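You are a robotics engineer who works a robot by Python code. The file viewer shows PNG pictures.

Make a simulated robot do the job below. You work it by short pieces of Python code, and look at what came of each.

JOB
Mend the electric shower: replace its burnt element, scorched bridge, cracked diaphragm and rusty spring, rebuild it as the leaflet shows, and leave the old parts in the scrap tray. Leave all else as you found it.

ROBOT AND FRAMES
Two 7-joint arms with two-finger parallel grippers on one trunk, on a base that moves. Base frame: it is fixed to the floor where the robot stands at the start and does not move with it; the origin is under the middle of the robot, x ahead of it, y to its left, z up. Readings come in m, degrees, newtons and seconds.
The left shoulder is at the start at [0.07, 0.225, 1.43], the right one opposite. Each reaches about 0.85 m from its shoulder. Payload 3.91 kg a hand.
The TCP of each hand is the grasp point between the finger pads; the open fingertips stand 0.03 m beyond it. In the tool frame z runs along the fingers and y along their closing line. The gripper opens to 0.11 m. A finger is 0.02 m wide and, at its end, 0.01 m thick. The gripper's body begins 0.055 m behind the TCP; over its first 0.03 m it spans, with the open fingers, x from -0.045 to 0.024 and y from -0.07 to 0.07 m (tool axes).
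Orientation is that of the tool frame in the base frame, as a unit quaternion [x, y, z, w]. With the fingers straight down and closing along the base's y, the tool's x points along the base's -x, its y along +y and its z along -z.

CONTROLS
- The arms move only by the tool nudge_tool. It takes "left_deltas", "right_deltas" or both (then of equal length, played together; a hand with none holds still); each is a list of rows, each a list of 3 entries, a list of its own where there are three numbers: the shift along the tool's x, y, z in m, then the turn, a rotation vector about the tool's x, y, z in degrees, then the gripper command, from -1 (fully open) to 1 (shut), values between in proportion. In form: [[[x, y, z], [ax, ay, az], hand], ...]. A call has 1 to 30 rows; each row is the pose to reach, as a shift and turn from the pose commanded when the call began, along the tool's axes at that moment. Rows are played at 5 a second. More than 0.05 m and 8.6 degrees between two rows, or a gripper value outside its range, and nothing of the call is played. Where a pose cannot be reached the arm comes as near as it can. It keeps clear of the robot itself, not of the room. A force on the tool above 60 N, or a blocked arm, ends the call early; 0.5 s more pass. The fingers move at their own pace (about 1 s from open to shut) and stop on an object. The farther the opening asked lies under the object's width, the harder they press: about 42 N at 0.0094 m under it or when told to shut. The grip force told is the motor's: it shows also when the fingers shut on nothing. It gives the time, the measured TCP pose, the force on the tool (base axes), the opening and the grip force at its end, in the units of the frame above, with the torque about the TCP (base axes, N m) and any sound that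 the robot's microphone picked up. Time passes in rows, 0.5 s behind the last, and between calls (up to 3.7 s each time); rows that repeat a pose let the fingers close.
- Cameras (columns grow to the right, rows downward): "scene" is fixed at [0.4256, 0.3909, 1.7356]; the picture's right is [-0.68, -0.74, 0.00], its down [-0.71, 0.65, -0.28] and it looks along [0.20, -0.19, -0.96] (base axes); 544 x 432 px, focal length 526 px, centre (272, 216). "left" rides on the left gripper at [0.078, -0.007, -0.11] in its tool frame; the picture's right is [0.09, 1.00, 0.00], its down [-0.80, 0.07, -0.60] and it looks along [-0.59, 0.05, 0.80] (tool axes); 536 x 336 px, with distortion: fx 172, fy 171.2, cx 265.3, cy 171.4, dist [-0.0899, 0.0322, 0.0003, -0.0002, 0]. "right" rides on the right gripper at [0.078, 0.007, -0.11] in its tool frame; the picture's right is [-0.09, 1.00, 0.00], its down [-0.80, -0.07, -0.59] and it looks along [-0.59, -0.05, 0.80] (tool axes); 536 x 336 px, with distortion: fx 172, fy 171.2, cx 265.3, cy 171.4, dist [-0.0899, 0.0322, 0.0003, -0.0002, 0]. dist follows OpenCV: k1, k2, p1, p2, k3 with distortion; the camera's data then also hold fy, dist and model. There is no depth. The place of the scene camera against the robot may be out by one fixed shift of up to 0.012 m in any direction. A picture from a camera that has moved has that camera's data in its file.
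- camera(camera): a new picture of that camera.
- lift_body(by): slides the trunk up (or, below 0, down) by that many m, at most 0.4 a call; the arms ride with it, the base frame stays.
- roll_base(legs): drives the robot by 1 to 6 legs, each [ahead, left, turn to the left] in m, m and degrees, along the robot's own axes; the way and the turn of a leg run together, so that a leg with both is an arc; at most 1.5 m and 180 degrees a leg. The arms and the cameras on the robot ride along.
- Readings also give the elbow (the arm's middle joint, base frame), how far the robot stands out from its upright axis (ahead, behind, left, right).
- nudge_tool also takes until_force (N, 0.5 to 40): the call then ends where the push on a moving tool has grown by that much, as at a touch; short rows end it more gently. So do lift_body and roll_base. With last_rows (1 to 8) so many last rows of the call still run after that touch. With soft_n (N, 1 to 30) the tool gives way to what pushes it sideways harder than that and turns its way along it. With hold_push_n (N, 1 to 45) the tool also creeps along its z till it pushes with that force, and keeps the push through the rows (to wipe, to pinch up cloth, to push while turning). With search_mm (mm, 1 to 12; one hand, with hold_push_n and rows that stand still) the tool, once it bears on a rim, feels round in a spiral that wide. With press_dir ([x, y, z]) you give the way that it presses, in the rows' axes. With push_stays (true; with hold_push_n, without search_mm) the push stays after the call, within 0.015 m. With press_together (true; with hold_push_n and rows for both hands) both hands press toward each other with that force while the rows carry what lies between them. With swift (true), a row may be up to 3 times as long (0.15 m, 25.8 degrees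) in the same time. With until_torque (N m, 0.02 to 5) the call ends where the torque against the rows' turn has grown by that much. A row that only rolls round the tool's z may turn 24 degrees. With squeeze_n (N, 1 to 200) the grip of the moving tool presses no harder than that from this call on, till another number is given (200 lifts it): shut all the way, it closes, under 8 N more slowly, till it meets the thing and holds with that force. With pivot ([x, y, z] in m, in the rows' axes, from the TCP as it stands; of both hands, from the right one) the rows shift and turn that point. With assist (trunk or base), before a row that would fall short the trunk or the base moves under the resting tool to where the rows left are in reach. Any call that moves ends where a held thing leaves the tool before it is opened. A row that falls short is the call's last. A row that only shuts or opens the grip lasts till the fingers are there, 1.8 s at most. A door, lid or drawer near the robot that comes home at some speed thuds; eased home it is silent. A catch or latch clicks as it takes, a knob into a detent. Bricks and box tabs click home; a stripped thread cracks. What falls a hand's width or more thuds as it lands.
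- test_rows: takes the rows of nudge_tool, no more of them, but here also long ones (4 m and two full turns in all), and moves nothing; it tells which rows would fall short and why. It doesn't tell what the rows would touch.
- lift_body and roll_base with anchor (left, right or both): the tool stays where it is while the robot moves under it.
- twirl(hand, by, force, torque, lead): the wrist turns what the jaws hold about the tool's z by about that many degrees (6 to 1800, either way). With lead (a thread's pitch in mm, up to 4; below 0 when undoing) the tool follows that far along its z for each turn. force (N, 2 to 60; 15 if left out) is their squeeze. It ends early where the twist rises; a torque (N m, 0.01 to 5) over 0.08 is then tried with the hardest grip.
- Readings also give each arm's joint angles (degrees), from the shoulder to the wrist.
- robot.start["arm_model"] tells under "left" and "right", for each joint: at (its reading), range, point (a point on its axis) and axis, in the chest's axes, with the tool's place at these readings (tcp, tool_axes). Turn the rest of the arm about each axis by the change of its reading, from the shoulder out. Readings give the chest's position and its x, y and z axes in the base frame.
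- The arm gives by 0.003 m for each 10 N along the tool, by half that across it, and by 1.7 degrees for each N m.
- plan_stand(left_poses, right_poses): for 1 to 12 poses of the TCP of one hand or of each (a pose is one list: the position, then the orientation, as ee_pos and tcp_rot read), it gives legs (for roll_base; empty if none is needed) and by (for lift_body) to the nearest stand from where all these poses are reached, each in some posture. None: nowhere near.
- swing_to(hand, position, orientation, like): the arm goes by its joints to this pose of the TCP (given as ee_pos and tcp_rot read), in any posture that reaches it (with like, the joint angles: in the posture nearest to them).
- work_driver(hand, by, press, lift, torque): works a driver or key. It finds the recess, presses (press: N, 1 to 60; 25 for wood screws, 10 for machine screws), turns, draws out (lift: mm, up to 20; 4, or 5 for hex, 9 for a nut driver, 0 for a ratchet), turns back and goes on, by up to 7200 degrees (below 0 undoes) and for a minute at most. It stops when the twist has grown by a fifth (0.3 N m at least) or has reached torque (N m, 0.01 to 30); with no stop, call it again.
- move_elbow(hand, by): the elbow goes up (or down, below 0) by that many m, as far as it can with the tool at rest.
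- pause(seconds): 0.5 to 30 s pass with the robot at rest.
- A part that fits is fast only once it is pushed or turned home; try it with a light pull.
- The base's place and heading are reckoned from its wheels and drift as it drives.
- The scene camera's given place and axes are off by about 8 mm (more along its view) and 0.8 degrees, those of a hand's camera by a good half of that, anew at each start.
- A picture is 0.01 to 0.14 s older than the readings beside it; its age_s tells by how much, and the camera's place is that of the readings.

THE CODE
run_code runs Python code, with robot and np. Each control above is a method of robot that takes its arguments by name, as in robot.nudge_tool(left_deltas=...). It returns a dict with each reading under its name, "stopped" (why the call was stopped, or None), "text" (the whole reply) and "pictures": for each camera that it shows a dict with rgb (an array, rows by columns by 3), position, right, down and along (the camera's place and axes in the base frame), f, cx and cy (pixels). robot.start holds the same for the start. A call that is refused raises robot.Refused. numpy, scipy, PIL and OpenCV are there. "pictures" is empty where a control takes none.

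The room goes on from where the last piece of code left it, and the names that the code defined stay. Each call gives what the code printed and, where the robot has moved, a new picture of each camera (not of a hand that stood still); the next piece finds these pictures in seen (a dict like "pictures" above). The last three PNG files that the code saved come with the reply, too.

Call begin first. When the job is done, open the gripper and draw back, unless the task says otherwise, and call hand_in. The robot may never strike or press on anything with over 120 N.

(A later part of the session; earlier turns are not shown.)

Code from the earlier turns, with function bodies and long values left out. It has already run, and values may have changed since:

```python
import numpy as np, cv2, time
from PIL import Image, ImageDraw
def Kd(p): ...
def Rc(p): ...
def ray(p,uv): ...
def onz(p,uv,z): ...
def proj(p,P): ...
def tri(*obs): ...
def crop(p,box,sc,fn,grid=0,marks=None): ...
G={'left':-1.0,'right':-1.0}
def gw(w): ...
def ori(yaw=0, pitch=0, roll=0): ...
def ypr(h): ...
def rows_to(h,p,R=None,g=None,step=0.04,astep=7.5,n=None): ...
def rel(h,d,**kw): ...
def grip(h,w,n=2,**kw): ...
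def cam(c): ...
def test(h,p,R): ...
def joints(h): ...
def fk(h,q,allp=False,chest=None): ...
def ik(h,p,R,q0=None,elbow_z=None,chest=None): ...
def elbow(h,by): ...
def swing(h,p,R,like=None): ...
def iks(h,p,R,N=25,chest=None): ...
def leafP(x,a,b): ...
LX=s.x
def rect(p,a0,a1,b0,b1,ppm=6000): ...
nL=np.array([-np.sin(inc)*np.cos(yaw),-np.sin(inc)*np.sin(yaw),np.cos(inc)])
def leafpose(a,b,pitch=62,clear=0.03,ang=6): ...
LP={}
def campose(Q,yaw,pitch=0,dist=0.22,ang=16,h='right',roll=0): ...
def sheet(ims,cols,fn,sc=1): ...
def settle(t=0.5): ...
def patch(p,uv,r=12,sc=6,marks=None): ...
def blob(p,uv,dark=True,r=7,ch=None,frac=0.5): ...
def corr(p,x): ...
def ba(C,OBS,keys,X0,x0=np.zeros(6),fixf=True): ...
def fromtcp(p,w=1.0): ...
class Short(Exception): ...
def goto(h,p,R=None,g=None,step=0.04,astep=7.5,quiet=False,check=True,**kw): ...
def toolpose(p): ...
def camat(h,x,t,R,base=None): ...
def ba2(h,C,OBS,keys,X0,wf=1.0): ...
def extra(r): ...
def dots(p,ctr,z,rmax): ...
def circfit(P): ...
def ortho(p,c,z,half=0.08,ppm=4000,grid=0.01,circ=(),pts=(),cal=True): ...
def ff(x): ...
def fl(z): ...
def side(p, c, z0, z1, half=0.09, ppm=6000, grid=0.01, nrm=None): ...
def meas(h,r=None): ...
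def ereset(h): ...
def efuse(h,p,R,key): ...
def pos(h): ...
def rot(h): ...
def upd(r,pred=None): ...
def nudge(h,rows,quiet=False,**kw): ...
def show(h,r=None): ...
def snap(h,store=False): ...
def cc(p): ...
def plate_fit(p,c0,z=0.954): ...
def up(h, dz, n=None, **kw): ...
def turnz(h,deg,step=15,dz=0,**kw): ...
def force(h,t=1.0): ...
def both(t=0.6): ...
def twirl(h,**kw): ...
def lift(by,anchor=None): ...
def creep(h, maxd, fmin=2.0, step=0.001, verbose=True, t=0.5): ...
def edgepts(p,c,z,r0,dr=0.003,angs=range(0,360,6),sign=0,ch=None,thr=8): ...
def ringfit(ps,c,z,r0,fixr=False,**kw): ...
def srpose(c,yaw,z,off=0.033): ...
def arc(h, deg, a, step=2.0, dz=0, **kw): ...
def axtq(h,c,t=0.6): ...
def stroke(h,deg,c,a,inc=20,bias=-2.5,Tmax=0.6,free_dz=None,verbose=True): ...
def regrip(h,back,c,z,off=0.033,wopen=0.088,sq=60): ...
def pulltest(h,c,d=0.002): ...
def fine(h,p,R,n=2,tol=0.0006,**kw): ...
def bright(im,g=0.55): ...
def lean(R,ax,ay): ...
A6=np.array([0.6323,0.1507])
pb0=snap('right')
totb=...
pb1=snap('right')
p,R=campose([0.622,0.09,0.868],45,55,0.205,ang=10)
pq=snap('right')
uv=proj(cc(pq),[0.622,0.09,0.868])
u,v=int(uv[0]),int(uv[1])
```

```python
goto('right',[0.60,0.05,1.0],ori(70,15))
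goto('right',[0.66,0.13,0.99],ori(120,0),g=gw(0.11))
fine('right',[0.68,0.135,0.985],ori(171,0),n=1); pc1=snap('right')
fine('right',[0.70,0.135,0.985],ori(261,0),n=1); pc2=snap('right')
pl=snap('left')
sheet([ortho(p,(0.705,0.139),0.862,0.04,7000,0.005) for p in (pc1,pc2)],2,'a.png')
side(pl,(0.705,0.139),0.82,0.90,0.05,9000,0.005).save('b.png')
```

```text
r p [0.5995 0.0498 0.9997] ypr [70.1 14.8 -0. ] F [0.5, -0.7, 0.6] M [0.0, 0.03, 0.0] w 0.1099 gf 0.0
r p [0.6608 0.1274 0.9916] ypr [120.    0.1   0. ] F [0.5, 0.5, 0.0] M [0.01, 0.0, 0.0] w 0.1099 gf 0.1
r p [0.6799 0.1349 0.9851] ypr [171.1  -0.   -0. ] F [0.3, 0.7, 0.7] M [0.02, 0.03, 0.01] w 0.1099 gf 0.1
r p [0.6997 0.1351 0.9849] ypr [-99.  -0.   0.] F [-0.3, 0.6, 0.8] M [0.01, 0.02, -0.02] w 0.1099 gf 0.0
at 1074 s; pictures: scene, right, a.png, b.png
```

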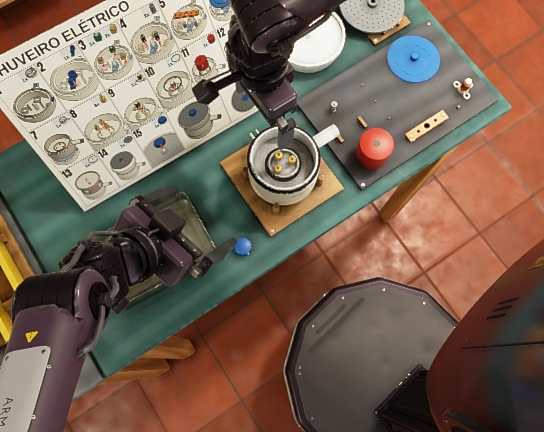

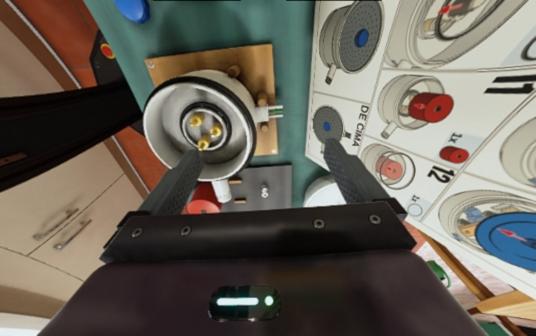

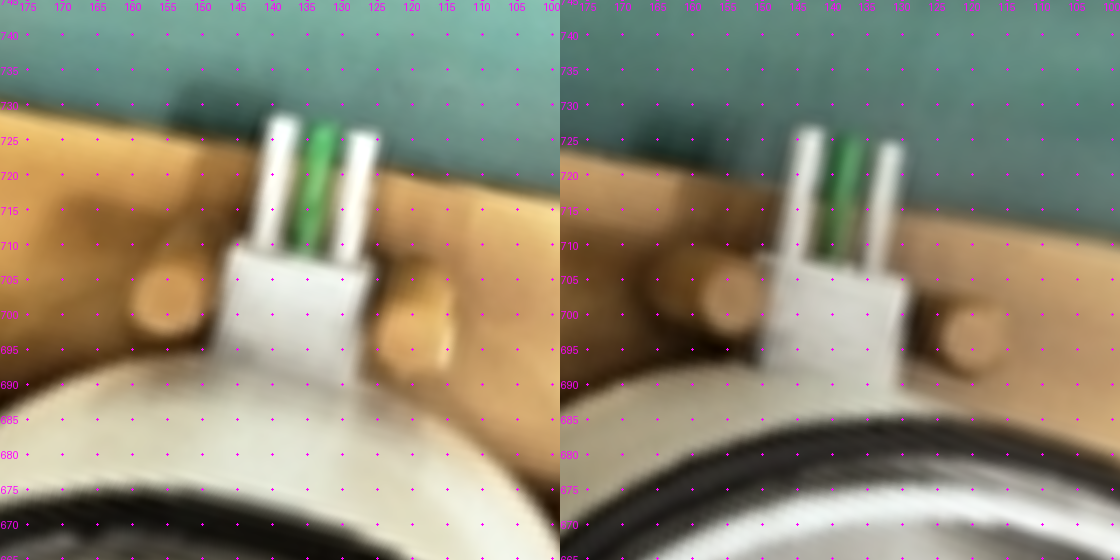

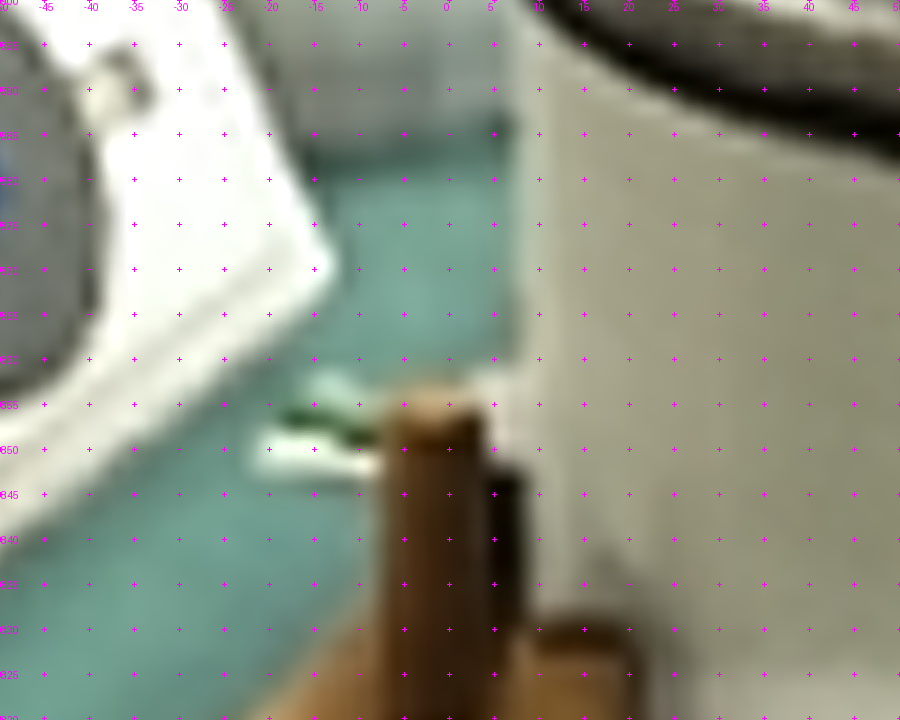

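```python
def boxpts(x0,x1,y0,y1,z0,z1,s=0.01):
    g=[np.linspace(a,b,max(2,int((b-a)/s)+1)) for a,b in ((x0,x1),(y0,y1),(z0,z1))]
    P=np.array(np.meshgrid(*g)).reshape(3,-1).T
    m=np.isclose(P,[x0,y0,z0]).any(1)|np.isclose(P,[x1,y1,z1]).any(1); return P[m]
HB=[(-0.045,0.024,-0.07,0.07,-0.085,-0.055),(-0.05,0.04,-0.07,0.07,-0.135,-0.085),(0.03,0.098,-0.025,0.025,-0.15,-0.092),(-0.05,0.05,-0.05,0.05,-0.25,-0.135)]
HP=np.vstack([boxpts(*b) for b in HB])
def fingerpts(w): return np.vstack([boxpts(-0.01,0.01,s*w/2 if s>0 else -w/2-t,w/2+t if s>0 else -w/2,z0,z1,0.004) for s in (1,-1) for t,z0,z1 in ((0.01,0.002,0.03),(0.0145,-0.055,0.002))])
def d_leaf(P):
    d=(P-LX[:3])@nL; u=np.array([np.sin(LX[3]),-np.cos(LX[3]),0]); a=(P-LX[:3])@u
    return np.maximum(d,np.maximum(a-LX[5],-a))
def d_cyl(P,c,r,z1):
    a=np.hypot(*(P[:,:2]-c).T)-r; b=P[:,2]-z1; return np.where((a>0)&(b>0),np.hypot(a,b),np.maximum(a,b))
def d_boxes(P,p,R,boxes):
    Q=R.inv().apply(P-p); out=[]
    for b in boxes:
        lo=np.array(b[0::2]);hi=np.array(b[1::2]); e=np.maximum(lo-Q,Q-hi); out.append(np.where((e>0).any(1),np.linalg.norm(np.maximum(e,0),axis=1),e.max(1)))
    return np.min(out,0)
FP=fingerpts(0.0); Kb=np.array([0.7035,0.1372,0.855])
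def holder(yaw,pit,rol):
    R=ori(yaw,pit,rol); tips=np.array([[x,y,0.03] for x in (-0.01,0.01) for y in (-0.008,0.008)]); W=R.apply(tips)
    e=R.apply([0.01,0,0.03]); p=Kb-e; p[2]=Kb[2]-W[:,2].min(); return p,R
res=[]
for py in (81,-9,36,261):
  pr_,Rr_=np.array([*A6,0.9335]),ori(py); PB=HB+[(-0.01,0.01,0.04,0.058,-0.055,0.03),(-0.01,0.01,-0.058,-0.04,-0.055,0.03)]
  for yw in range(-135,-94,5):
    for pit in (30,35,40,45,50):
      for rol in (-15,-8,0,8,15):
        p,R=holder(yw,pit,rol); P=R.apply(HP)+p; Fg=R.apply(FP)+p
        c=[d_leaf(P).min(),d_cyl(P,A6,0.062,0.923).min(),min(d_boxes(P,pr_+[0,0,dz],Rr_,PB).min() for dz in (0,0.03)),P[:,2].min()-0.855]
        f=[d_cyl(Fg,A6,0.0615,0.923).min(),d_cyl(Fg,np.array([0.702,0.1548]),0.005,0.8615).min(),d_cyl(Fg,np.array([0.697,0.1197]),0.005,0.8615).min()]
        res.append((min(min(c),min(f)*8),py,yw,pit,rol,np.round(c,3),np.round(f,4)))
res.sort(key=lambda r:-r[0])
for r_ in res[:12]: print(r_)
```

```text
(np.float64(0.007070916644858781), 36, -95, 45, -15, array([0.007, 0.009, 0.008, 0.018]), array([0.0012, 0.0056, 0.0067]))
(np.float64(0.007070916644858781), 261, -95, 45, -15, array([0.007, 0.009, 0.013, 0.018]), array([0.0012, 0.0056, 0.0067]))
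(np.float64(0.006955165201949054), 261, -105, 45, -8, array([0.008, 0.008, 0.011, 0.022]), array([0.0009, 0.0048, 0.0059]))
(np.float64(0.006722090882787807), 36, -105, 45, -8, array([0.008, 0.008, 0.007, 0.022]), array([0.0009, 0.0048, 0.0059]))
(np.float64(0.004923348009722356), 81, -100, 50, -8, array([0.01 , 0.005, 0.012, 0.009]), array([0.0011, 0.0037, 0.007 ]))
(np.float64(0.004923348009722356), 36, -100, 50, -8, array([0.01 , 0.005, 0.011, 0.009]), array([0.0011, 0.0037, 0.007 ]))
(np.float64(0.004923348009722356), 261, -100, 50, -8, array([0.01 , 0.005, 0.013, 0.009]), array([0.0011, 0.0037, 0.007 ]))
(np.float64(0.00473691422263656), 261, -100, 45, -8, array([0.013, 0.005, 0.005, 0.022]), array([0.0008, 0.005 , 0.0061]))
(np.float64(0.00424938723337147), 261, -105, 40, -8, array([0.012, 0.008, 0.004, 0.034]), array([0.0009, 0.0057, 0.0049]))
(np.float64(0.004247103191785284), 36, -100, 40, -15, array([0.004, 0.012, 0.005, 0.03 ]), array([0.0013, 0.0064, 0.0055]))
(np.float64(0.004247103191785284), 261, -100, 40, -15, array([0.004, 0.012, 0.005, 0.03 ]), array([0.0013, 0.0064, 0.0055]))
(np.float64(0.0038990589658685036), 261, -95, 40, -15, array([0.009, 0.009, 0.004, 0.03 ]), array([0.0012, 0.0065, 0.0058]))
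at 1074 s; pictures: none, as the robot has not moved
```

```python
res=[]
for py in (-99,-9,-54,81):
  pr_,Rr_=np.array([*A6,0.9335]),ori(py)
  for yw in range(75,130,5):
    for pit in (35,40,45,50):
      for rol in (-8,0,8,15,22):
        p,R=holder(yw,pit,rol); P=R.apply(HP)+p; Fg=R.apply(FP)+p
        c=[d_leaf(P).min(),d_cyl(P,A6,0.062,0.923).min(),min(d_boxes(P,pr_+[0,0,dz],Rr_,PB).min() for dz in (0,0.03)),P[:,2].min()-0.84,d_cyl(P,np.array([0.801,-0.078]),0.071,0.86).min(),d_cyl(P,np.array([0.801,-0.078]),0.005,0.877).min(),d_cyl(P,np.array([0.617,0.05]),0.014,0.911).min(),d_cyl(P,np.array([0.662,-0.013]),0.008,0.857).min()]
        f=[d_cyl(Fg,A6,0.0615,0.923).min(),d_cyl(Fg,np.array([0.702,0.1548]),0.005,0.8615).min(),d_cyl(Fg,np.array([0.697,0.1197]),0.005,0.8615).min()]
        res.append((round(min(min(c),min(f)*15),4),py,yw,pit,rol,np.round(c,3),np.round(f,4)))
res.sort(key=lambda r:-r[0])
for r_ in res[:8]: print(r_)
side(pq,(0.6228,0.090),0.825,0.925,0.05,9000,0.005,nrm=(0.156,0.988)).save('a.png')
```

```text
(np.float64(0.0083), 81, 85, 45, 8, array([0.009, 0.009, 0.008, 0.037, 0.03 , 0.075, 0.014, 0.028]), array([0.0007, 0.0052, 0.0054]))
(np.float64(0.0082), -54, 75, 45, 15, array([0.008, 0.011, 0.009, 0.033, 0.034, 0.082, 0.017, 0.025]), array([0.0012, 0.006 , 0.0063]))
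(np.float64(0.0082), 81, 75, 45, 15, array([0.008, 0.011, 0.014, 0.033, 0.034, 0.082, 0.017, 0.025]), array([0.0012, 0.006 , 0.0063]))
(np.float64(0.0077), 81, 75, 40, 15, array([0.01 , 0.01 , 0.008, 0.045, 0.041, 0.089, 0.025, 0.038]), array([0.0012, 0.005 , 0.0076]))
(np.float64(0.0073), -54, 85, 45, 8, array([0.009, 0.009, 0.007, 0.037, 0.03 , 0.075, 0.014, 0.028]), array([0.0007, 0.0052, 0.0054]))
(np.float64(0.0057), -54, 80, 40, 15, array([0.006, 0.014, 0.006, 0.045, 0.035, 0.079, 0.025, 0.041]), array([0.0013, 0.005 , 0.0074]))
(np.float64(0.0057), 81, 80, 40, 15, array([0.006, 0.014, 0.009, 0.045, 0.035, 0.079, 0.025, 0.041]), array([0.0013, 0.005 , 0.0074]))
(np.float64(0.0057), 81, 85, 40, 8, array([0.013, 0.01 , 0.006, 0.049, 0.039, 0.085, 0.019, 0.04 ]), array([0.0007, 0.0043, 0.0067]))
at 1074 s; pictures: a.png
```

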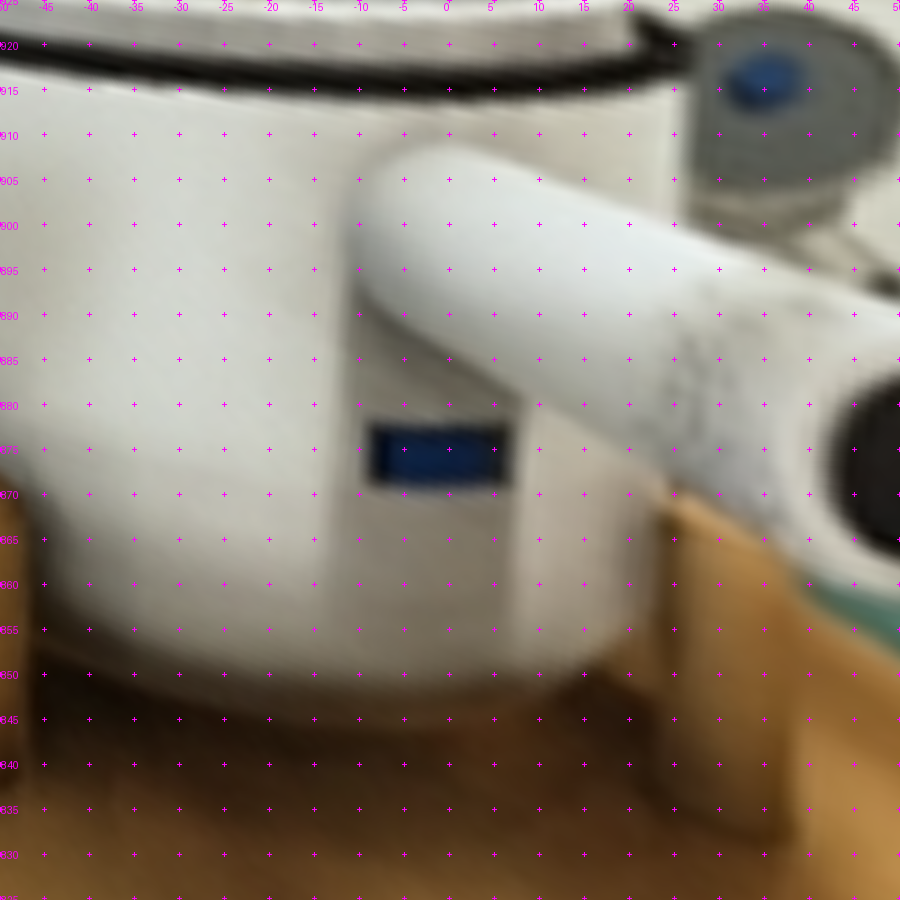

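```python
goto('right',[0.65,0.14,0.99],ori(171)); fine('right',[*A6,0.985],ori(81),g=gw(0.07),n=1)
u81=np.array([np.cos(np.radians(81)),np.sin(np.radians(81)),0]); Rh=ori(-99,42)
Kc=np.array([*A6,0.862])+0.061*u81; Th=Kc-Rh.apply([-0.01,0,0.03])
P=Rh.apply(HP)+Th; print(Th,P[:,2].min(),d_leaf(P).min(),d_cyl(P,A6,0.062,0.923).min())
goto('left',Th+0.05*u81+[0,0,0.05],Rh,g=1.0,step=0.025)
fine('left',Th+0.012*u81,Rh,step=0.015); print(joints('left'))
pl=snap('left'); pr=snap('right'); crop(pl,(180,80,350,210),6,'a.png',10,proj(cc(pl),[Kc,Kc+[0,0,0.009]]))
```

```text
r p [0.6506 0.1407 0.9919] ypr [171.    0.1   0.1] F [0.3, -0.6, -1.1] M [0.01, 0.0, -0.01] w 0.1099 gf 0.1
r p [0.6322 0.1507 0.9847] ypr [81.1  0.1 -0.2] F [-0.3, -0.3, 0.4] M [-0.01, 0.02, -0.02] w 0.0698 gf 0.0
[0.6461 0.2381 0.8776] 0.8803975632214853 0.08876126841746344 0.03932770531507661
l p [0.651  0.2857 0.9287] ypr [-98.9  42.1   0.1] F [0.2, -0.1, 0.0] M [-0.04, -0.01, 0.02] w 0.0 gf 30.1
l p [0.6482 0.2502 0.8772] ypr [-99.1  42.    0.1] F [0.1, 0.0, -0.5] M [0.04, 0.0, 0.01] w 0.0 gf 32.6
[66.1, 29.8, -116.0, 69.1, -23.5, 27.7, 36.8]
at 1085 s; pictures: scene, right, left, a.png
```

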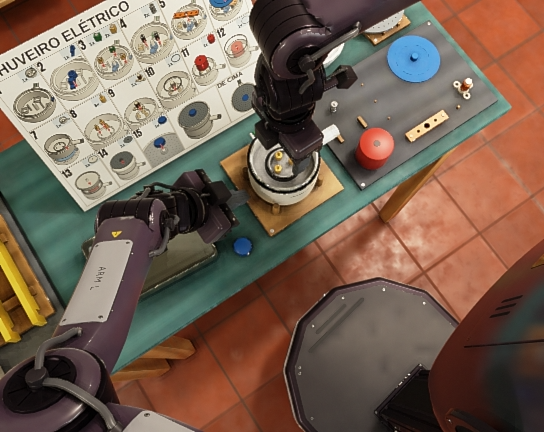

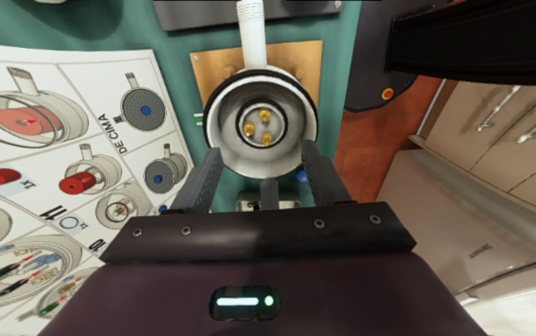

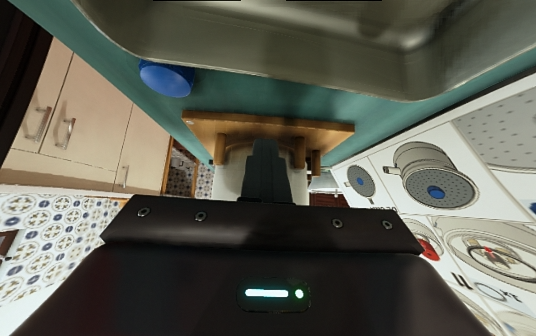

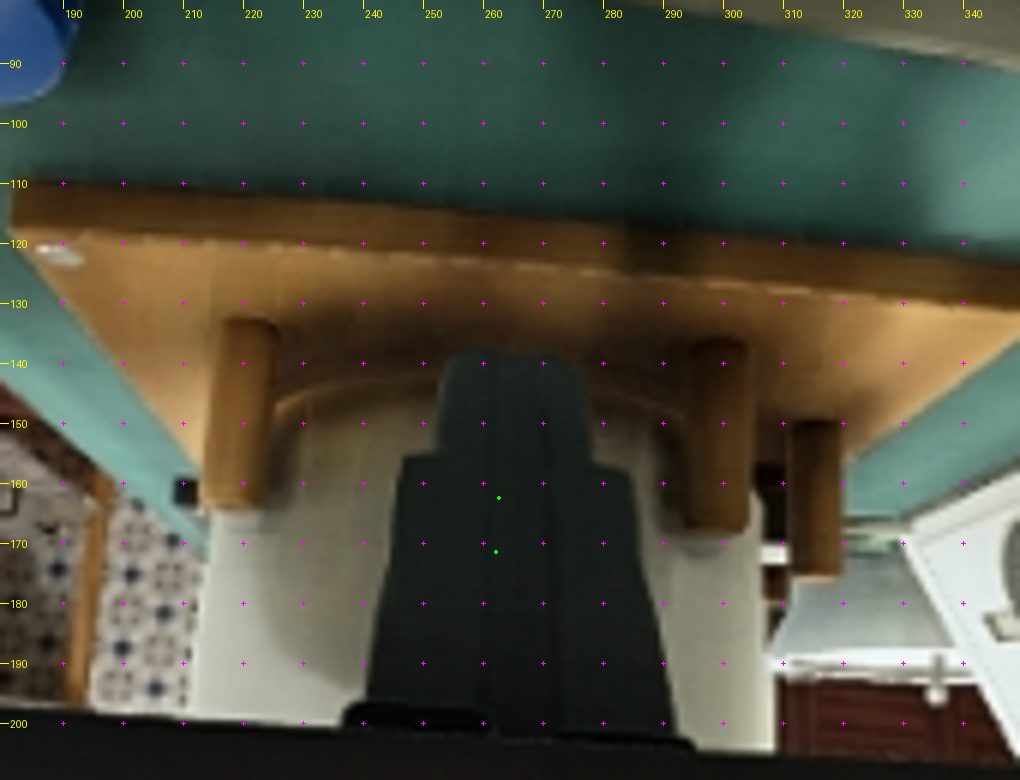

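```python
def shift(h,d,n=None,**kw):
    d=np.array(d,float); dd=rot(h).inv().apply(d); n=n or max(1,int(np.ceil(np.linalg.norm(d)/0.001)))
    return nudge(h,[[(dd*(i+1)/n).tolist(),[0,0,0],G[h]] for i in range(n)],**kw)
shift('left',[0,0,-0.0015],quiet=True)
shift('left',-0.016*u81,until_force=5); both(); pushed=0
for k in range(10):
    shift('left',-0.0012*u81,quiet=True); pushed+=0.0012; r=both()
    if np.dot(r['left_mean force'],u81)>21: break
pr=snap('right'); co=ringfit([pr],A6,0.9225,0.0562,sign=-1,dr=0.003)
```

```text
l p [0.6455 0.2345 0.8758] ypr [-99.3  41.9   0.2] F [1.0, 1.0, 0.2] M [0.0, -0.01, 0.0] w 0.0 gf 32.1
   L [0.6462, 0.2346, 0.8763] [0.43, 1.06, -0.12] [0.04, -0.01, -0.01] | R [0.6323, 0.1506, 0.9842] [-0.22, 0.25, 0.19] [0.0, 0.01, 0.01]
   L [0.6457, 0.2354, 0.8757] [0.31, 1.14, -0.38] [0.03, -0.01, -0.01] | R [0.6323, 0.1506, 0.9842] [-0.06, 0.37, -0.11] [-0.05, -0.02, -0.02]
   L [0.6452, 0.2335, 0.8758] [0.15, 0.79, -0.19] [0.03, 0.01, -0.02] | R [0.6323, 0.1505, 0.9842] [-0.21, 0.09, 0.03] [0.02, 0.03, 0.02]
   L [0.644, 0.2337, 0.8756] [0.36, 3.1, -0.25] [0.05, -0.02, 0.03] | R [0.6323, 0.1509, 0.9842] [0.02, -0.18, 0.33] [-0.03, -0.01, 0.01]
   L [0.6439, 0.2329, 0.8759] [0.96, 4.75, -0.15] [0.12, -0.03, 0.01] | R [0.6323, 0.1512, 0.9842] [-0.13, 0.05, 0.13] [-0.03, 0.02, 0.0]
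   L [0.6448, 0.2339, 0.8757] [1.26, 6.05, 0.0] [0.13, 0.01, -0.01] | R [0.6324, 0.1513, 0.9842] [-0.14, 0.3, 0.02] [-0.02, -0.01, 0.02]
   L [0.645, 0.2338, 0.8753] [1.59, 8.0, 0.39] [0.12, -0.01, -0.02] | R [0.6322, 0.1529, 0.9845] [-0.15, -0.09, 0.49] [0.01, -0.03, 0.01]
   L [0.6455, 0.2331, 0.8743] [1.88, 9.9, 0.33] [0.14, -0.01, -0.03] | R [0.6322, 0.1532, 0.9847] [-0.3, 0.03, -0.16] [0.02, 0.02, -0.01]
   L [0.6453, 0.2331, 0.8742] [2.51, 12.04, -0.4] [0.17, -0.02, 0.02] | R [0.6323, 0.1534, 0.9847] [0.03, -0.05, 0.23] [-0.02, 0.02, 0.03]
   L [0.6451, 0.2332, 0.875] [2.15, 11.74, -0.51] [0.17, -0.04, -0.06] | R [0.6323, 0.1533, 0.9847] [-0.25, -0.07, -0.22] [0.03, 0.01, 0.02]
   L [0.6479, 0.2318, 0.8745] [4.89, 13.04, -0.55] [0.19, -0.08, 0.02] | R [0.6325, 0.1535, 0.9847] [-0.11, 0.19, -0.09] [0.01, 0.0, 0.03]
   ring [0.6312 0.1472 0.0558] 37 inl 32
at 1102 s; pictures: scene, left
```

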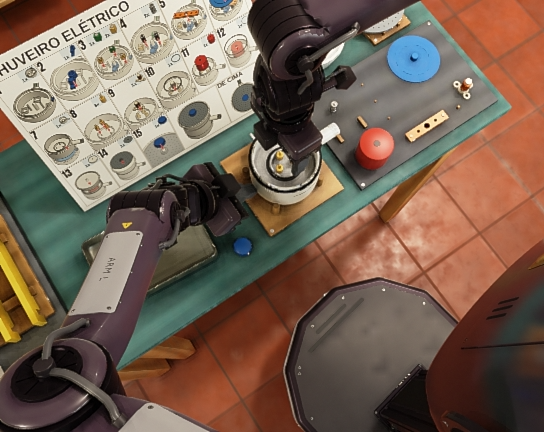

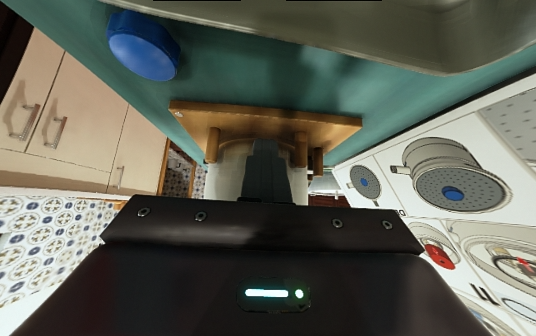

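```python
for k in range(3):
    shift('left',-0.0012*u81,quiet=True); pushed+=0.0012; r=both()
ereset('right'); fine('right',[0.6315,0.148,0.968],ori(81)); pr=snap('right'); co=ringfit([pr],(0.6315,0.148),0.9225,0.0562,sign=-1,dr=0.003)
A7=co[:2]
goto('right',[*A7,0.934],ori(81),step=0.007,until_force=4); fine('right',[*A7,0.9335],ori(81),n=1)
for w in (0.083,0.089,0.095):
    grip('right',w,n=3,squeeze_n=60,quiet=True)
r=both(); print(r['right_grip_width']); pb0=snap('right'); pl0=snap('left')
```

```text
L [0.6475, 0.2318, 0.875] [4.99, 15.25, -0.48] [0.24, -0.07, 0.06] | R [0.6318, 0.1531, 0.984] [-0.09, -0.01, -0.23] [0.0, 0.04, 0.0]
   L [0.6477, 0.2317, 0.8748] [4.46, 16.08, 0.3] [0.25, -0.07, -0.01] | R [0.6317, 0.1531, 0.9839] [0.2, -0.24, 0.03] [0.0, 0.01, 0.01]
   L [0.6477, 0.2316, 0.8747] [5.14, 16.86, 0.89] [0.25, -0.06, 0.03] | R [0.6317, 0.1532, 0.984] [0.19, 0.02, 0.23] [0.0, 0.03, 0.0]
r p [0.6316 0.1478 0.9682] ypr [81.  0.  0.] F [-0.6, 1.6, -0.5] M [0.06, 0.01, -0.03] w 0.0698 gf 0.0
   ring [0.6304 0.1465 0.0554] 51 inl 48
r p [0.6334 0.1452 0.9338] ypr [81.  0.  0.] F [-0.4, 0.5, 0.2] M [0.02, 0.03, 0.0] w 0.0698 gf 0.0
r p [0.63   0.1468 0.9334] ypr [81.  0.  0.] F [0.1, 0.5, 0.0] M [-0.02, 0.02, -0.03] w 0.0698 gf 0.0
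   L [0.6479, 0.2313, 0.8742] [4.22, 17.87, 0.54] [0.26, -0.09, 0.02] | R [0.6317, 0.1451, 0.9341] [2.71, 0.54, -0.67] [0.07, -0.02, 0.01]
0.0857
at 1128 s; pictures: scene, right
```

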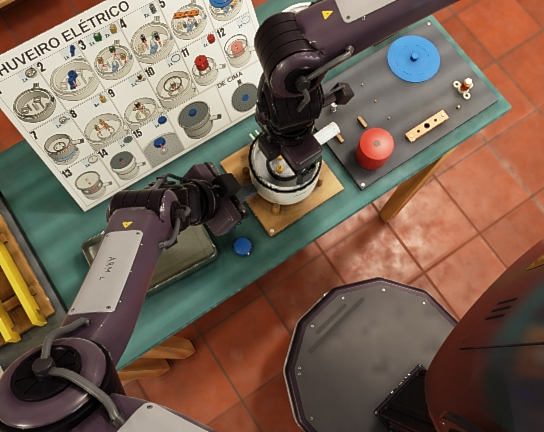

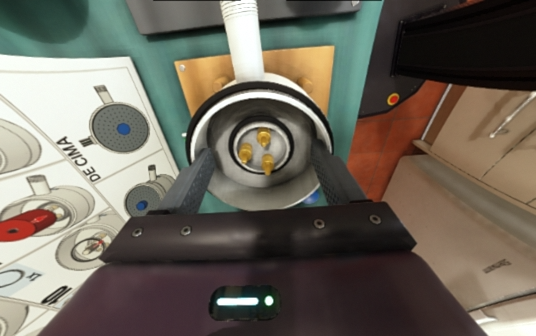

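```python
zz=0; Fprev=0
for k in range(12):
    up('right',0.001,quiet=True); zz+=0.001; r=both(); F=r['right_mean force'][2]
    if F<-19 or (F>Fprev+3 and k>1): break
    Fprev=F
print(zz); pl=snap('left'); sheet([crop(p,(190,110,340,205),5,None,10) for p in (pl0,pl)],2,'a.png')
```

```text
L [0.6481, 0.2313, 0.8743] [3.62, 18.02, 1.64] [0.28, -0.02, 0.01] | R [0.6315, 0.145, 0.9342] [5.61, 0.68, -3.77] [-0.09, -0.2, 0.05]
   L [0.6481, 0.2313, 0.8743] [4.07, 18.21, 1.46] [0.27, -0.06, 0.02] | R [0.6314, 0.145, 0.9342] [4.83, -0.02, -5.36] [-0.03, -0.27, -0.04]
   L [0.6482, 0.2313, 0.8743] [4.07, 18.26, 1.78] [0.24, -0.05, -0.03] | R [0.6313, 0.1449, 0.9343] [6.31, 0.78, -7.75] [0.04, -0.32, 0.0]
   L [0.6483, 0.2313, 0.8745] [3.96, 18.84, 2.04] [0.24, -0.04, -0.01] | R [0.6301, 0.1453, 0.9357] [6.72, 1.06, -10.43] [0.03, -0.36, -0.01]
   >> heard: pop
   L [0.6483, 0.2313, 0.874] [4.62, 17.91, 0.62] [0.29, -0.07, -0.01] | R [0.6301, 0.1467, 0.9389] [4.99, -0.78, -2.09] [-0.03, -0.27, -0.04]
0.005
at 1137 s; pictures: scene, right, a.png
```

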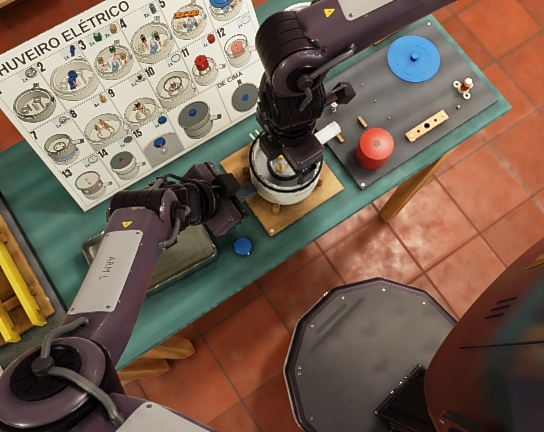

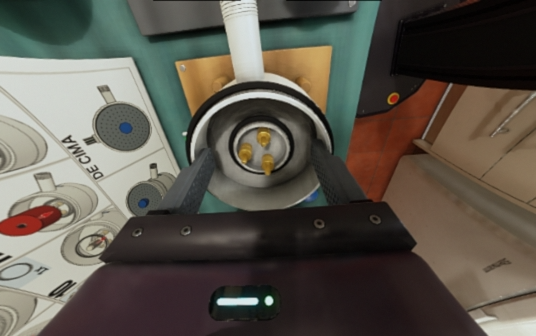

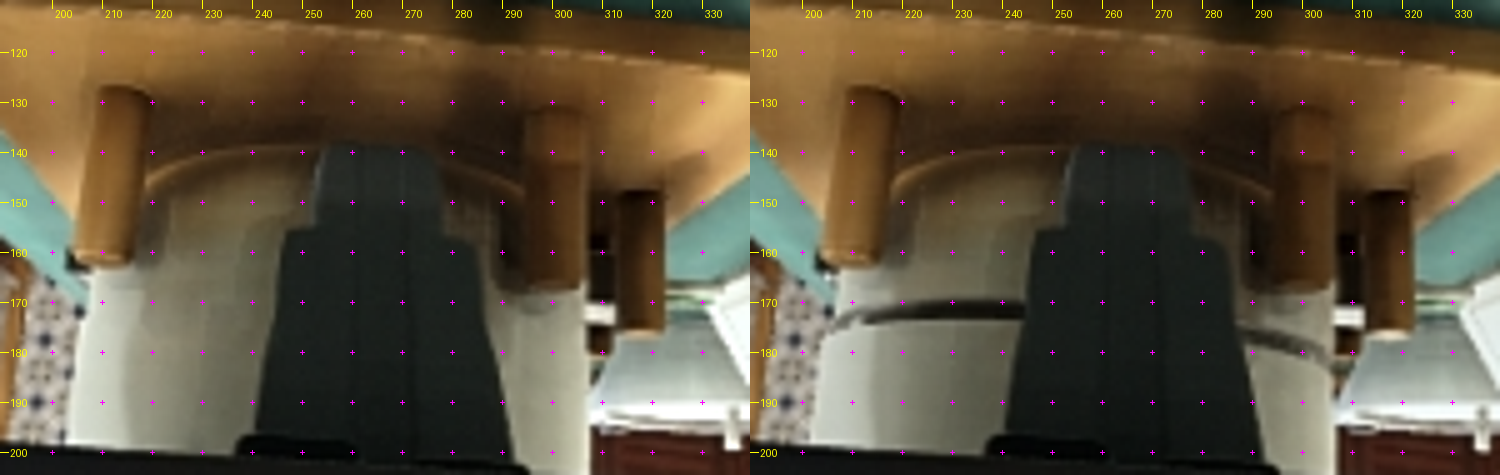

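```python
shift('right',[0.0015,0,0.001],quiet=True); both()
for k in range(3):
    up('right',0.003,quiet=True); r=both()
up('right',0.04,until_force=5); both()
shift('left',0.018*u81,quiet=True); both(); ereset('left'); ereset('right')
shift('left',0.03*u81+[0,0,0.02],n=6)
pl=snap('left'); crop(pl,(170,60,360,205),7,None).rotate(180).save('a.png')
```

```text
L [0.6483, 0.2315, 0.8736] [4.77, 17.34, -0.07] [0.31, -0.09, 0.02] | R [0.6299, 0.146, 0.9391] [0.66, -1.1, -2.31] [-0.02, -0.04, -0.04]
   L [0.6484, 0.2315, 0.8737] [5.47, 17.72, -0.16] [0.26, -0.05, 0.04] | R [0.6298, 0.1455, 0.9434] [0.02, 0.02, -2.02] [0.04, -0.02, -0.03]
   L [0.6484, 0.2316, 0.8735] [4.92, 17.47, -0.26] [0.27, -0.11, 0.0] | R [0.631, 0.1459, 0.9457] [0.3, -0.26, -1.41] [0.01, -0.02, -0.03]
   L [0.6484, 0.2316, 0.8735] [5.31, 17.44, -0.86] [0.27, -0.07, 0.07] | R [0.6299, 0.1468, 0.9501] [-0.37, -0.1, -1.86] [0.04, -0.04, 0.0]
r p [0.6312 0.1463 0.9893] ypr [81.   0.  -0.1] F [-0.5, 0.1, -1.4] M [0.0, 0.01, -0.01] w 0.0857 gf 0.1
   L [0.6483, 0.2316, 0.8734] [5.4, 17.91, -0.55] [0.28, -0.07, 0.01] | R [0.6309, 0.1456, 0.9903] [-0.38, -0.23, -1.73] [0.02, -0.02, -0.01]
   L [0.6471, 0.2367, 0.8749] [0.27, -0.2, -0.12] [-0.01, 0.0, 0.0] | R [0.6308, 0.144, 0.9894] [-0.02, -0.01, -1.49] [0.0, 0.03, 0.0]
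l p [0.6505 0.2662 0.8949] ypr [-99.   42.   -0.2] F [0.2, 0.3, -0.9] M [0.01, 0.02, 0.0] w 0.0 gf 32.5
at 1156 s; pictures: scene, right, left, a.png
```

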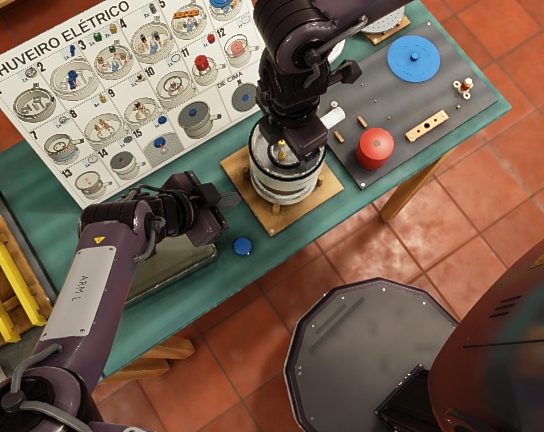

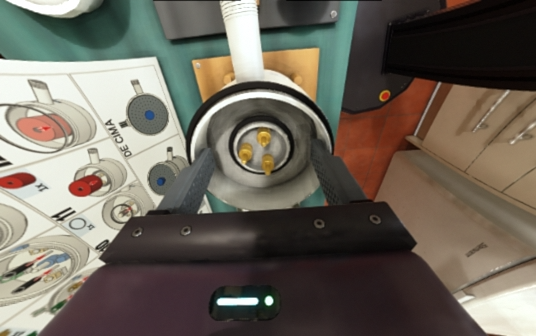

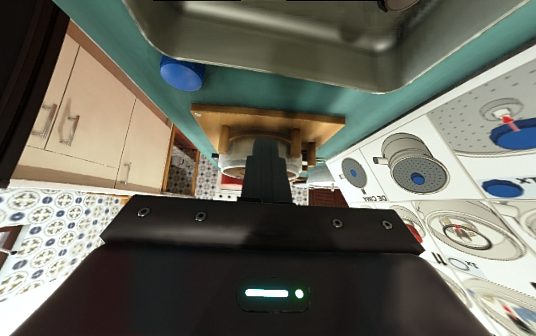

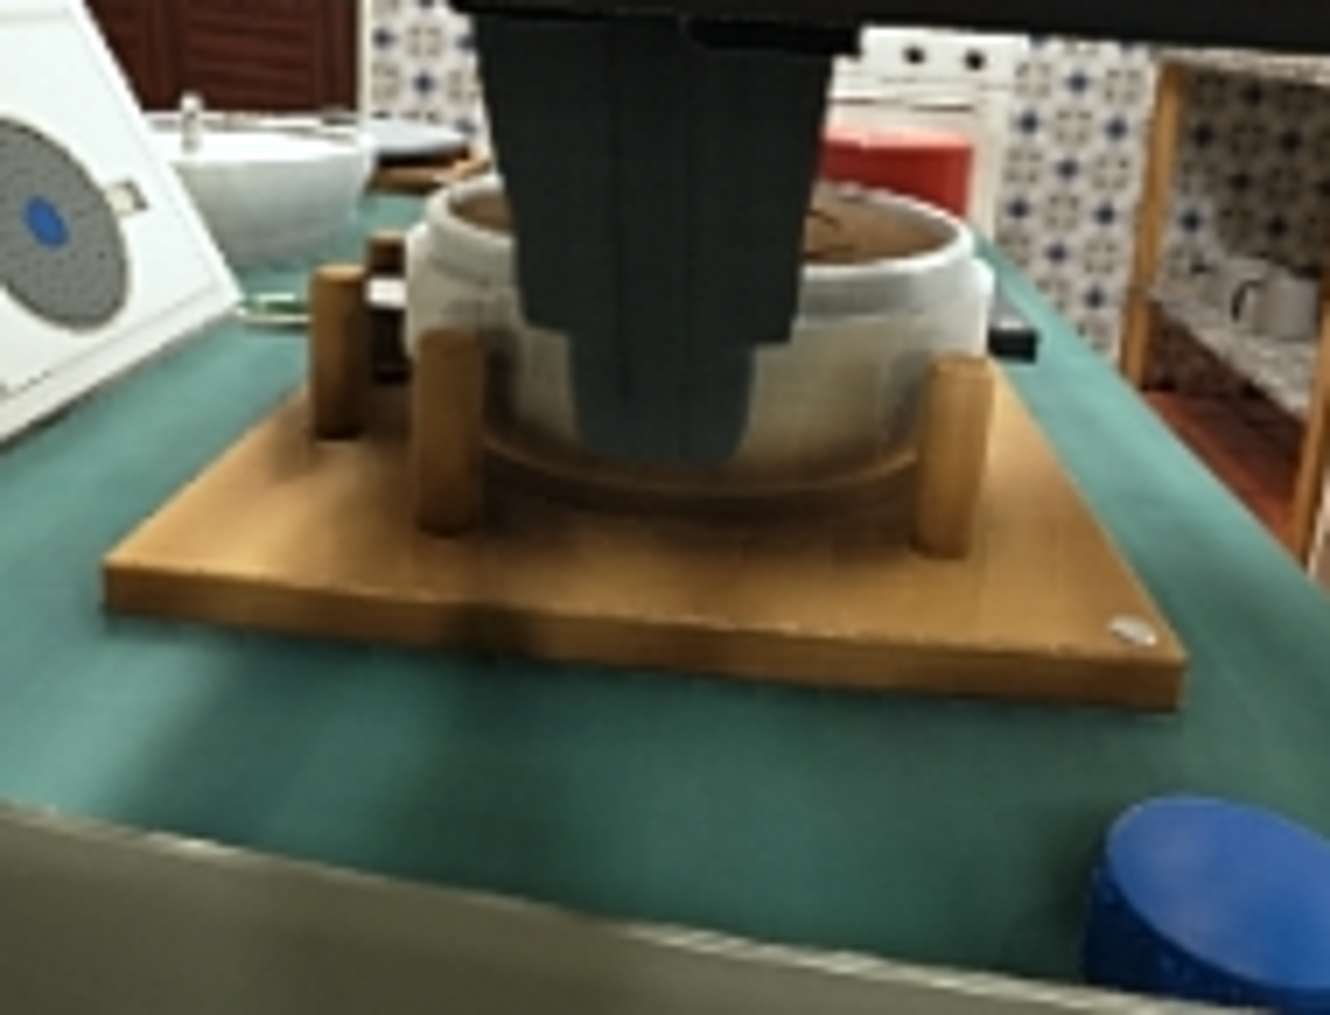

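```python
goto('left',[0.63,0.36,1.0],ori(-90,40),g=-1.0,step=0.03)
BODY_IN=snap('right')
goto('right',[0.64,-0.02,1.0],ori(81),step=0.02,astep=4); goto('right',[0.70,-0.18,1.01],ori(171),step=0.02,astep=4)
lift(-0.07,'both')
BK=np.array([0.7695,-0.2255])
fine('right',[*BK,0.95],ori(171),step=0.015,n=1); print(joints('right'))
pr=snap('right'); pl=snap('left')
crop(pr,(130,20,400,210),4.5,'a.png')
```

```text
l p [0.6307 0.3606 0.9981] ypr [-90.3  39.9   0.2] F [-0.2, -0.7, 0.3] M [0.02, 0.01, 0.01] w 0.11 gf 0.0
r p [ 0.6397 -0.0202  1.0002] ypr [81.1  0.  -0.1] F [0.1, -0.4, -2.3] M [0.01, 0.0, 0.01] w 0.0857 gf 0.1
r p [ 0.6997 -0.1792  1.0103] ypr [171.    0.   -0.1] F [0.7, 0.3, -1.3] M [0.03, 0.02, 0.02] w 0.0857 gf 0.1
l p [0.6306 0.3598 0.9979] ypr [-90.3  39.8   0.4] F [0.1, 0.0, -0.5] M [0.05, 0.01, 0.01] w 0.11 gf 0.1
r p [ 0.6996 -0.1791  1.0104] ypr [170.9   0.   -0.1] F [0.0, 0.2, -2.0] M [0.01, 0.0, -0.01] w 0.0857 gf 0.0
[-0.824, 0.116]
r p [ 0.7696 -0.2256  0.9495] ypr [171.  -0.   0.] F [-0.3, 0.1, -1.5] M [0.0, -0.01, -0.02] w 0.0857 gf 0.0
[91.1, 38.4, -124.3, 50.8, -62.9, 21.2, -63.7]
at 1173 s; pictures: scene, right, left, a.png
```

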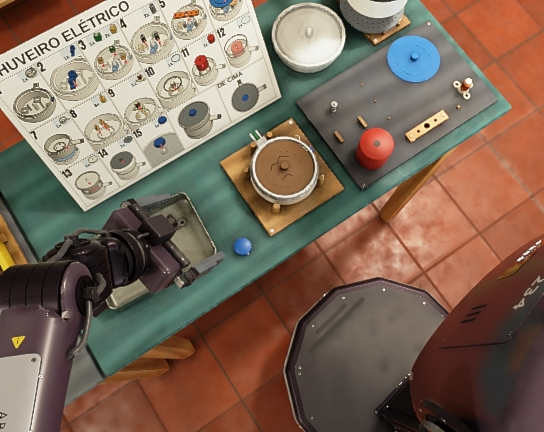

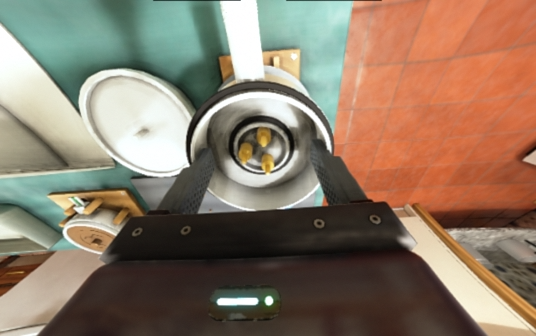

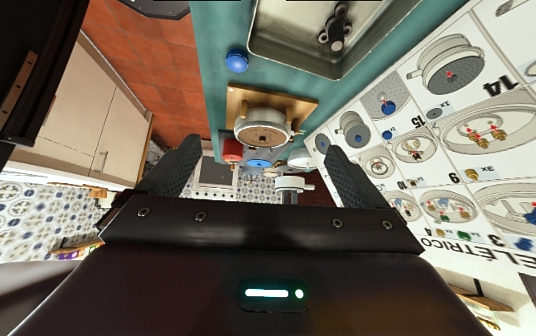

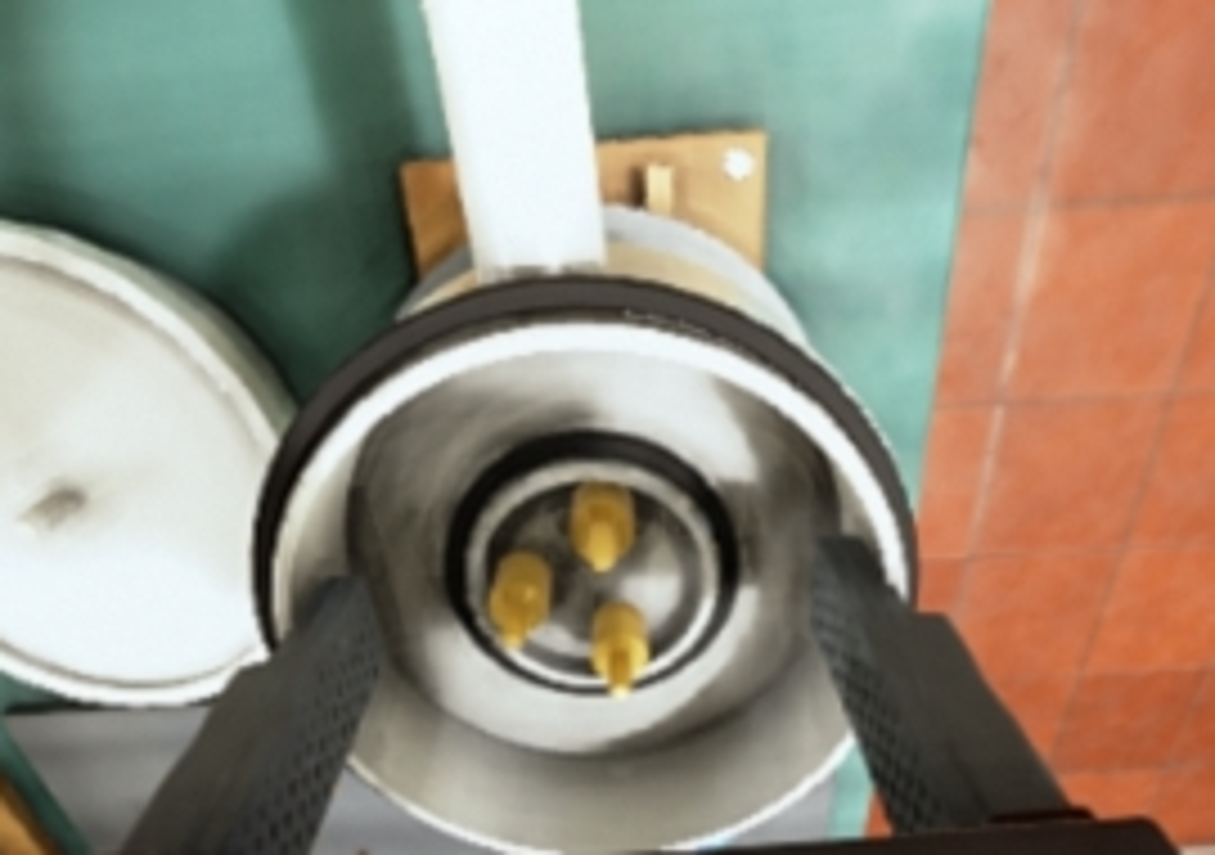

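```python
BK=np.array([0.7695,-0.2265])
fine('right',[*BK,0.919],ori(171),step=0.008,n=1,until_force=4)
ok,d=creep('right',0.02,2.5,step=0.0015)
if ok:
    BDP=(pos('right'),rot('right')); grip('right',0.07,n=3); ereset('right'); pr=snap('right'); up('right',0.045); pr2=snap('right')
    sheet([crop(p,(150,20,380,210),3.2,None) for p in (pr,pr2)],2,'a.png')
```

```text
r p [ 0.7697 -0.2263  0.9189] ypr [171.   0.  -0.] F [0.4, 0.1, -1.9] M [-0.05, 0.01, 0.02] w 0.0857 gf 0.1
   0.0015 [ 0.7698 -0.2262  0.9178] [-0.05 -0.12 -1.52] [0.03, 0.03, 0.01]
   0.0030 [ 0.7697 -0.2266  0.9166] [-0.23 -0.08 -2.1 ] [0.01, 0.03, -0.02]
   0.0045 [ 0.7696 -0.2269  0.9151] [-0.06 -0.37 -1.78] [0.01, 0.0, -0.01]
   0.0060 [ 0.7696 -0.2269  0.9134] [-0.17 -0.18 -1.27] [0.01, 0.04, 0.01]
   0.0075 [ 0.7696 -0.2269  0.912 ] [-0.09  0.13 -1.64] [-0.02, 0.0, 0.0]
   0.0090 [ 0.7694 -0.2268  0.9107] [-0.13  0.06 -1.28] [0.01, 0.03, 0.01]
   0.0105 [ 0.7693 -0.2267  0.9092] [ 0.05  0.42 -1.83] [0.03, 0.01, -0.03]
   0.0120 [ 0.7692 -0.2266  0.908 ] [-0.05 -0.72  2.72] [-0.04, -0.01, -0.01]
r p [ 0.7691 -0.2264  0.908 ] ypr [171.    0.2   0.2] F [0.0, -0.1, -0.1] M [0.0, -0.01, -0.01] w 0.0696 gf 0.1
r p [ 0.7691 -0.2242  0.954 ] ypr [171.1  -0.1   0.2] F [1.1, -0.3, 0.2] M [-0.02, -0.06, -0.02] w 0.0696 gf 0.0
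at 1194 s; pictures: scene, right, a.png
```

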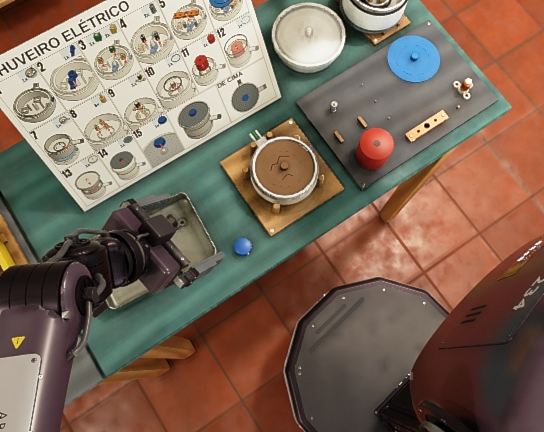

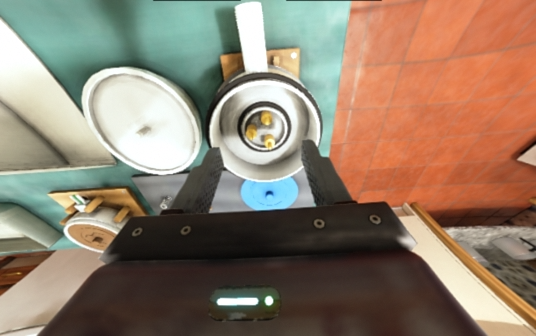

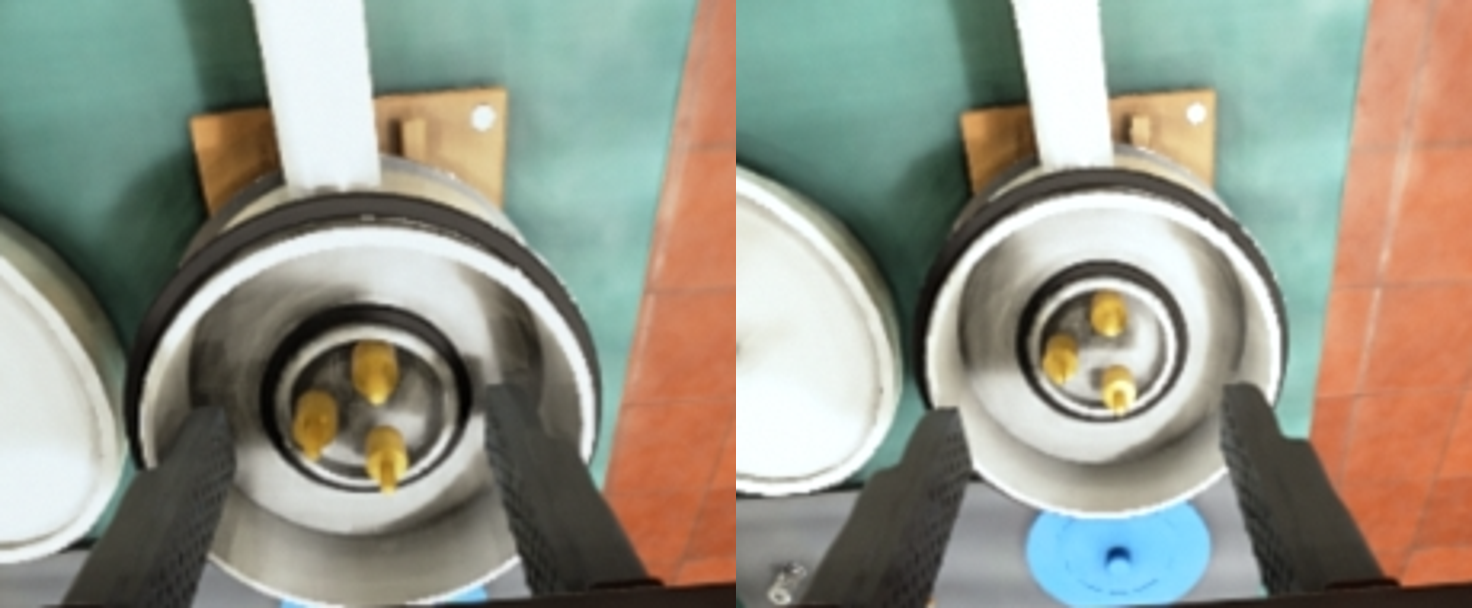

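```python
goto('right',[0.66,-0.05,0.98],ori(171),g=gw(0.06))
DV=[]
for yw in (171,261,170,81):
    fine('right',[0.631,0.147,0.945],ori(yw),n=1)
    if yw!=170: DV.append(snap('right'))
print(joints('right'))
sheet([ortho(p,(0.631,0.147),0.877,0.07,3600) for p in DV]+[ortho(p,(0.631,0.147),0.885,0.02,12600,0.005) for p in DV],3,'a.png')
```

```text
r p [ 0.6596 -0.0489  0.9803] ypr [171.    0.1   0.1] F [1.2, -0.4, -0.8] M [0.02, 0.01, 0.0] w 0.06 gf 0.0
r p [0.6309 0.1474 0.9448] ypr [171.   0.  -0.] F [0.4, -0.2, -0.8] M [-0.04, 0.03, 0.0] w 0.06 gf 0.1
r p [0.6315 0.1472 0.9451] ypr [-99.   -0.1  -0. ] F [-0.7, -0.1, 0.0] M [-0.04, 0.01, -0.02] w 0.06 gf 0.0
r p [0.6308 0.1475 0.9449] ypr [170.    0.    0.1] F [0.5, 0.7, 0.9] M [0.01, 0.0, 0.0] w 0.06 gf 0.0
r p [0.6312 0.1469 0.9452] ypr [80.9 -0.   0. ] F [-0.2, -0.1, -0.3] M [0.0, 0.01, 0.01] w 0.06 gf 0.1
[84.9, 17.4, -106.1, 89.7, -72.3, -4.9, 81.5]
at 1213 s; pictures: scene, right, a.png
```

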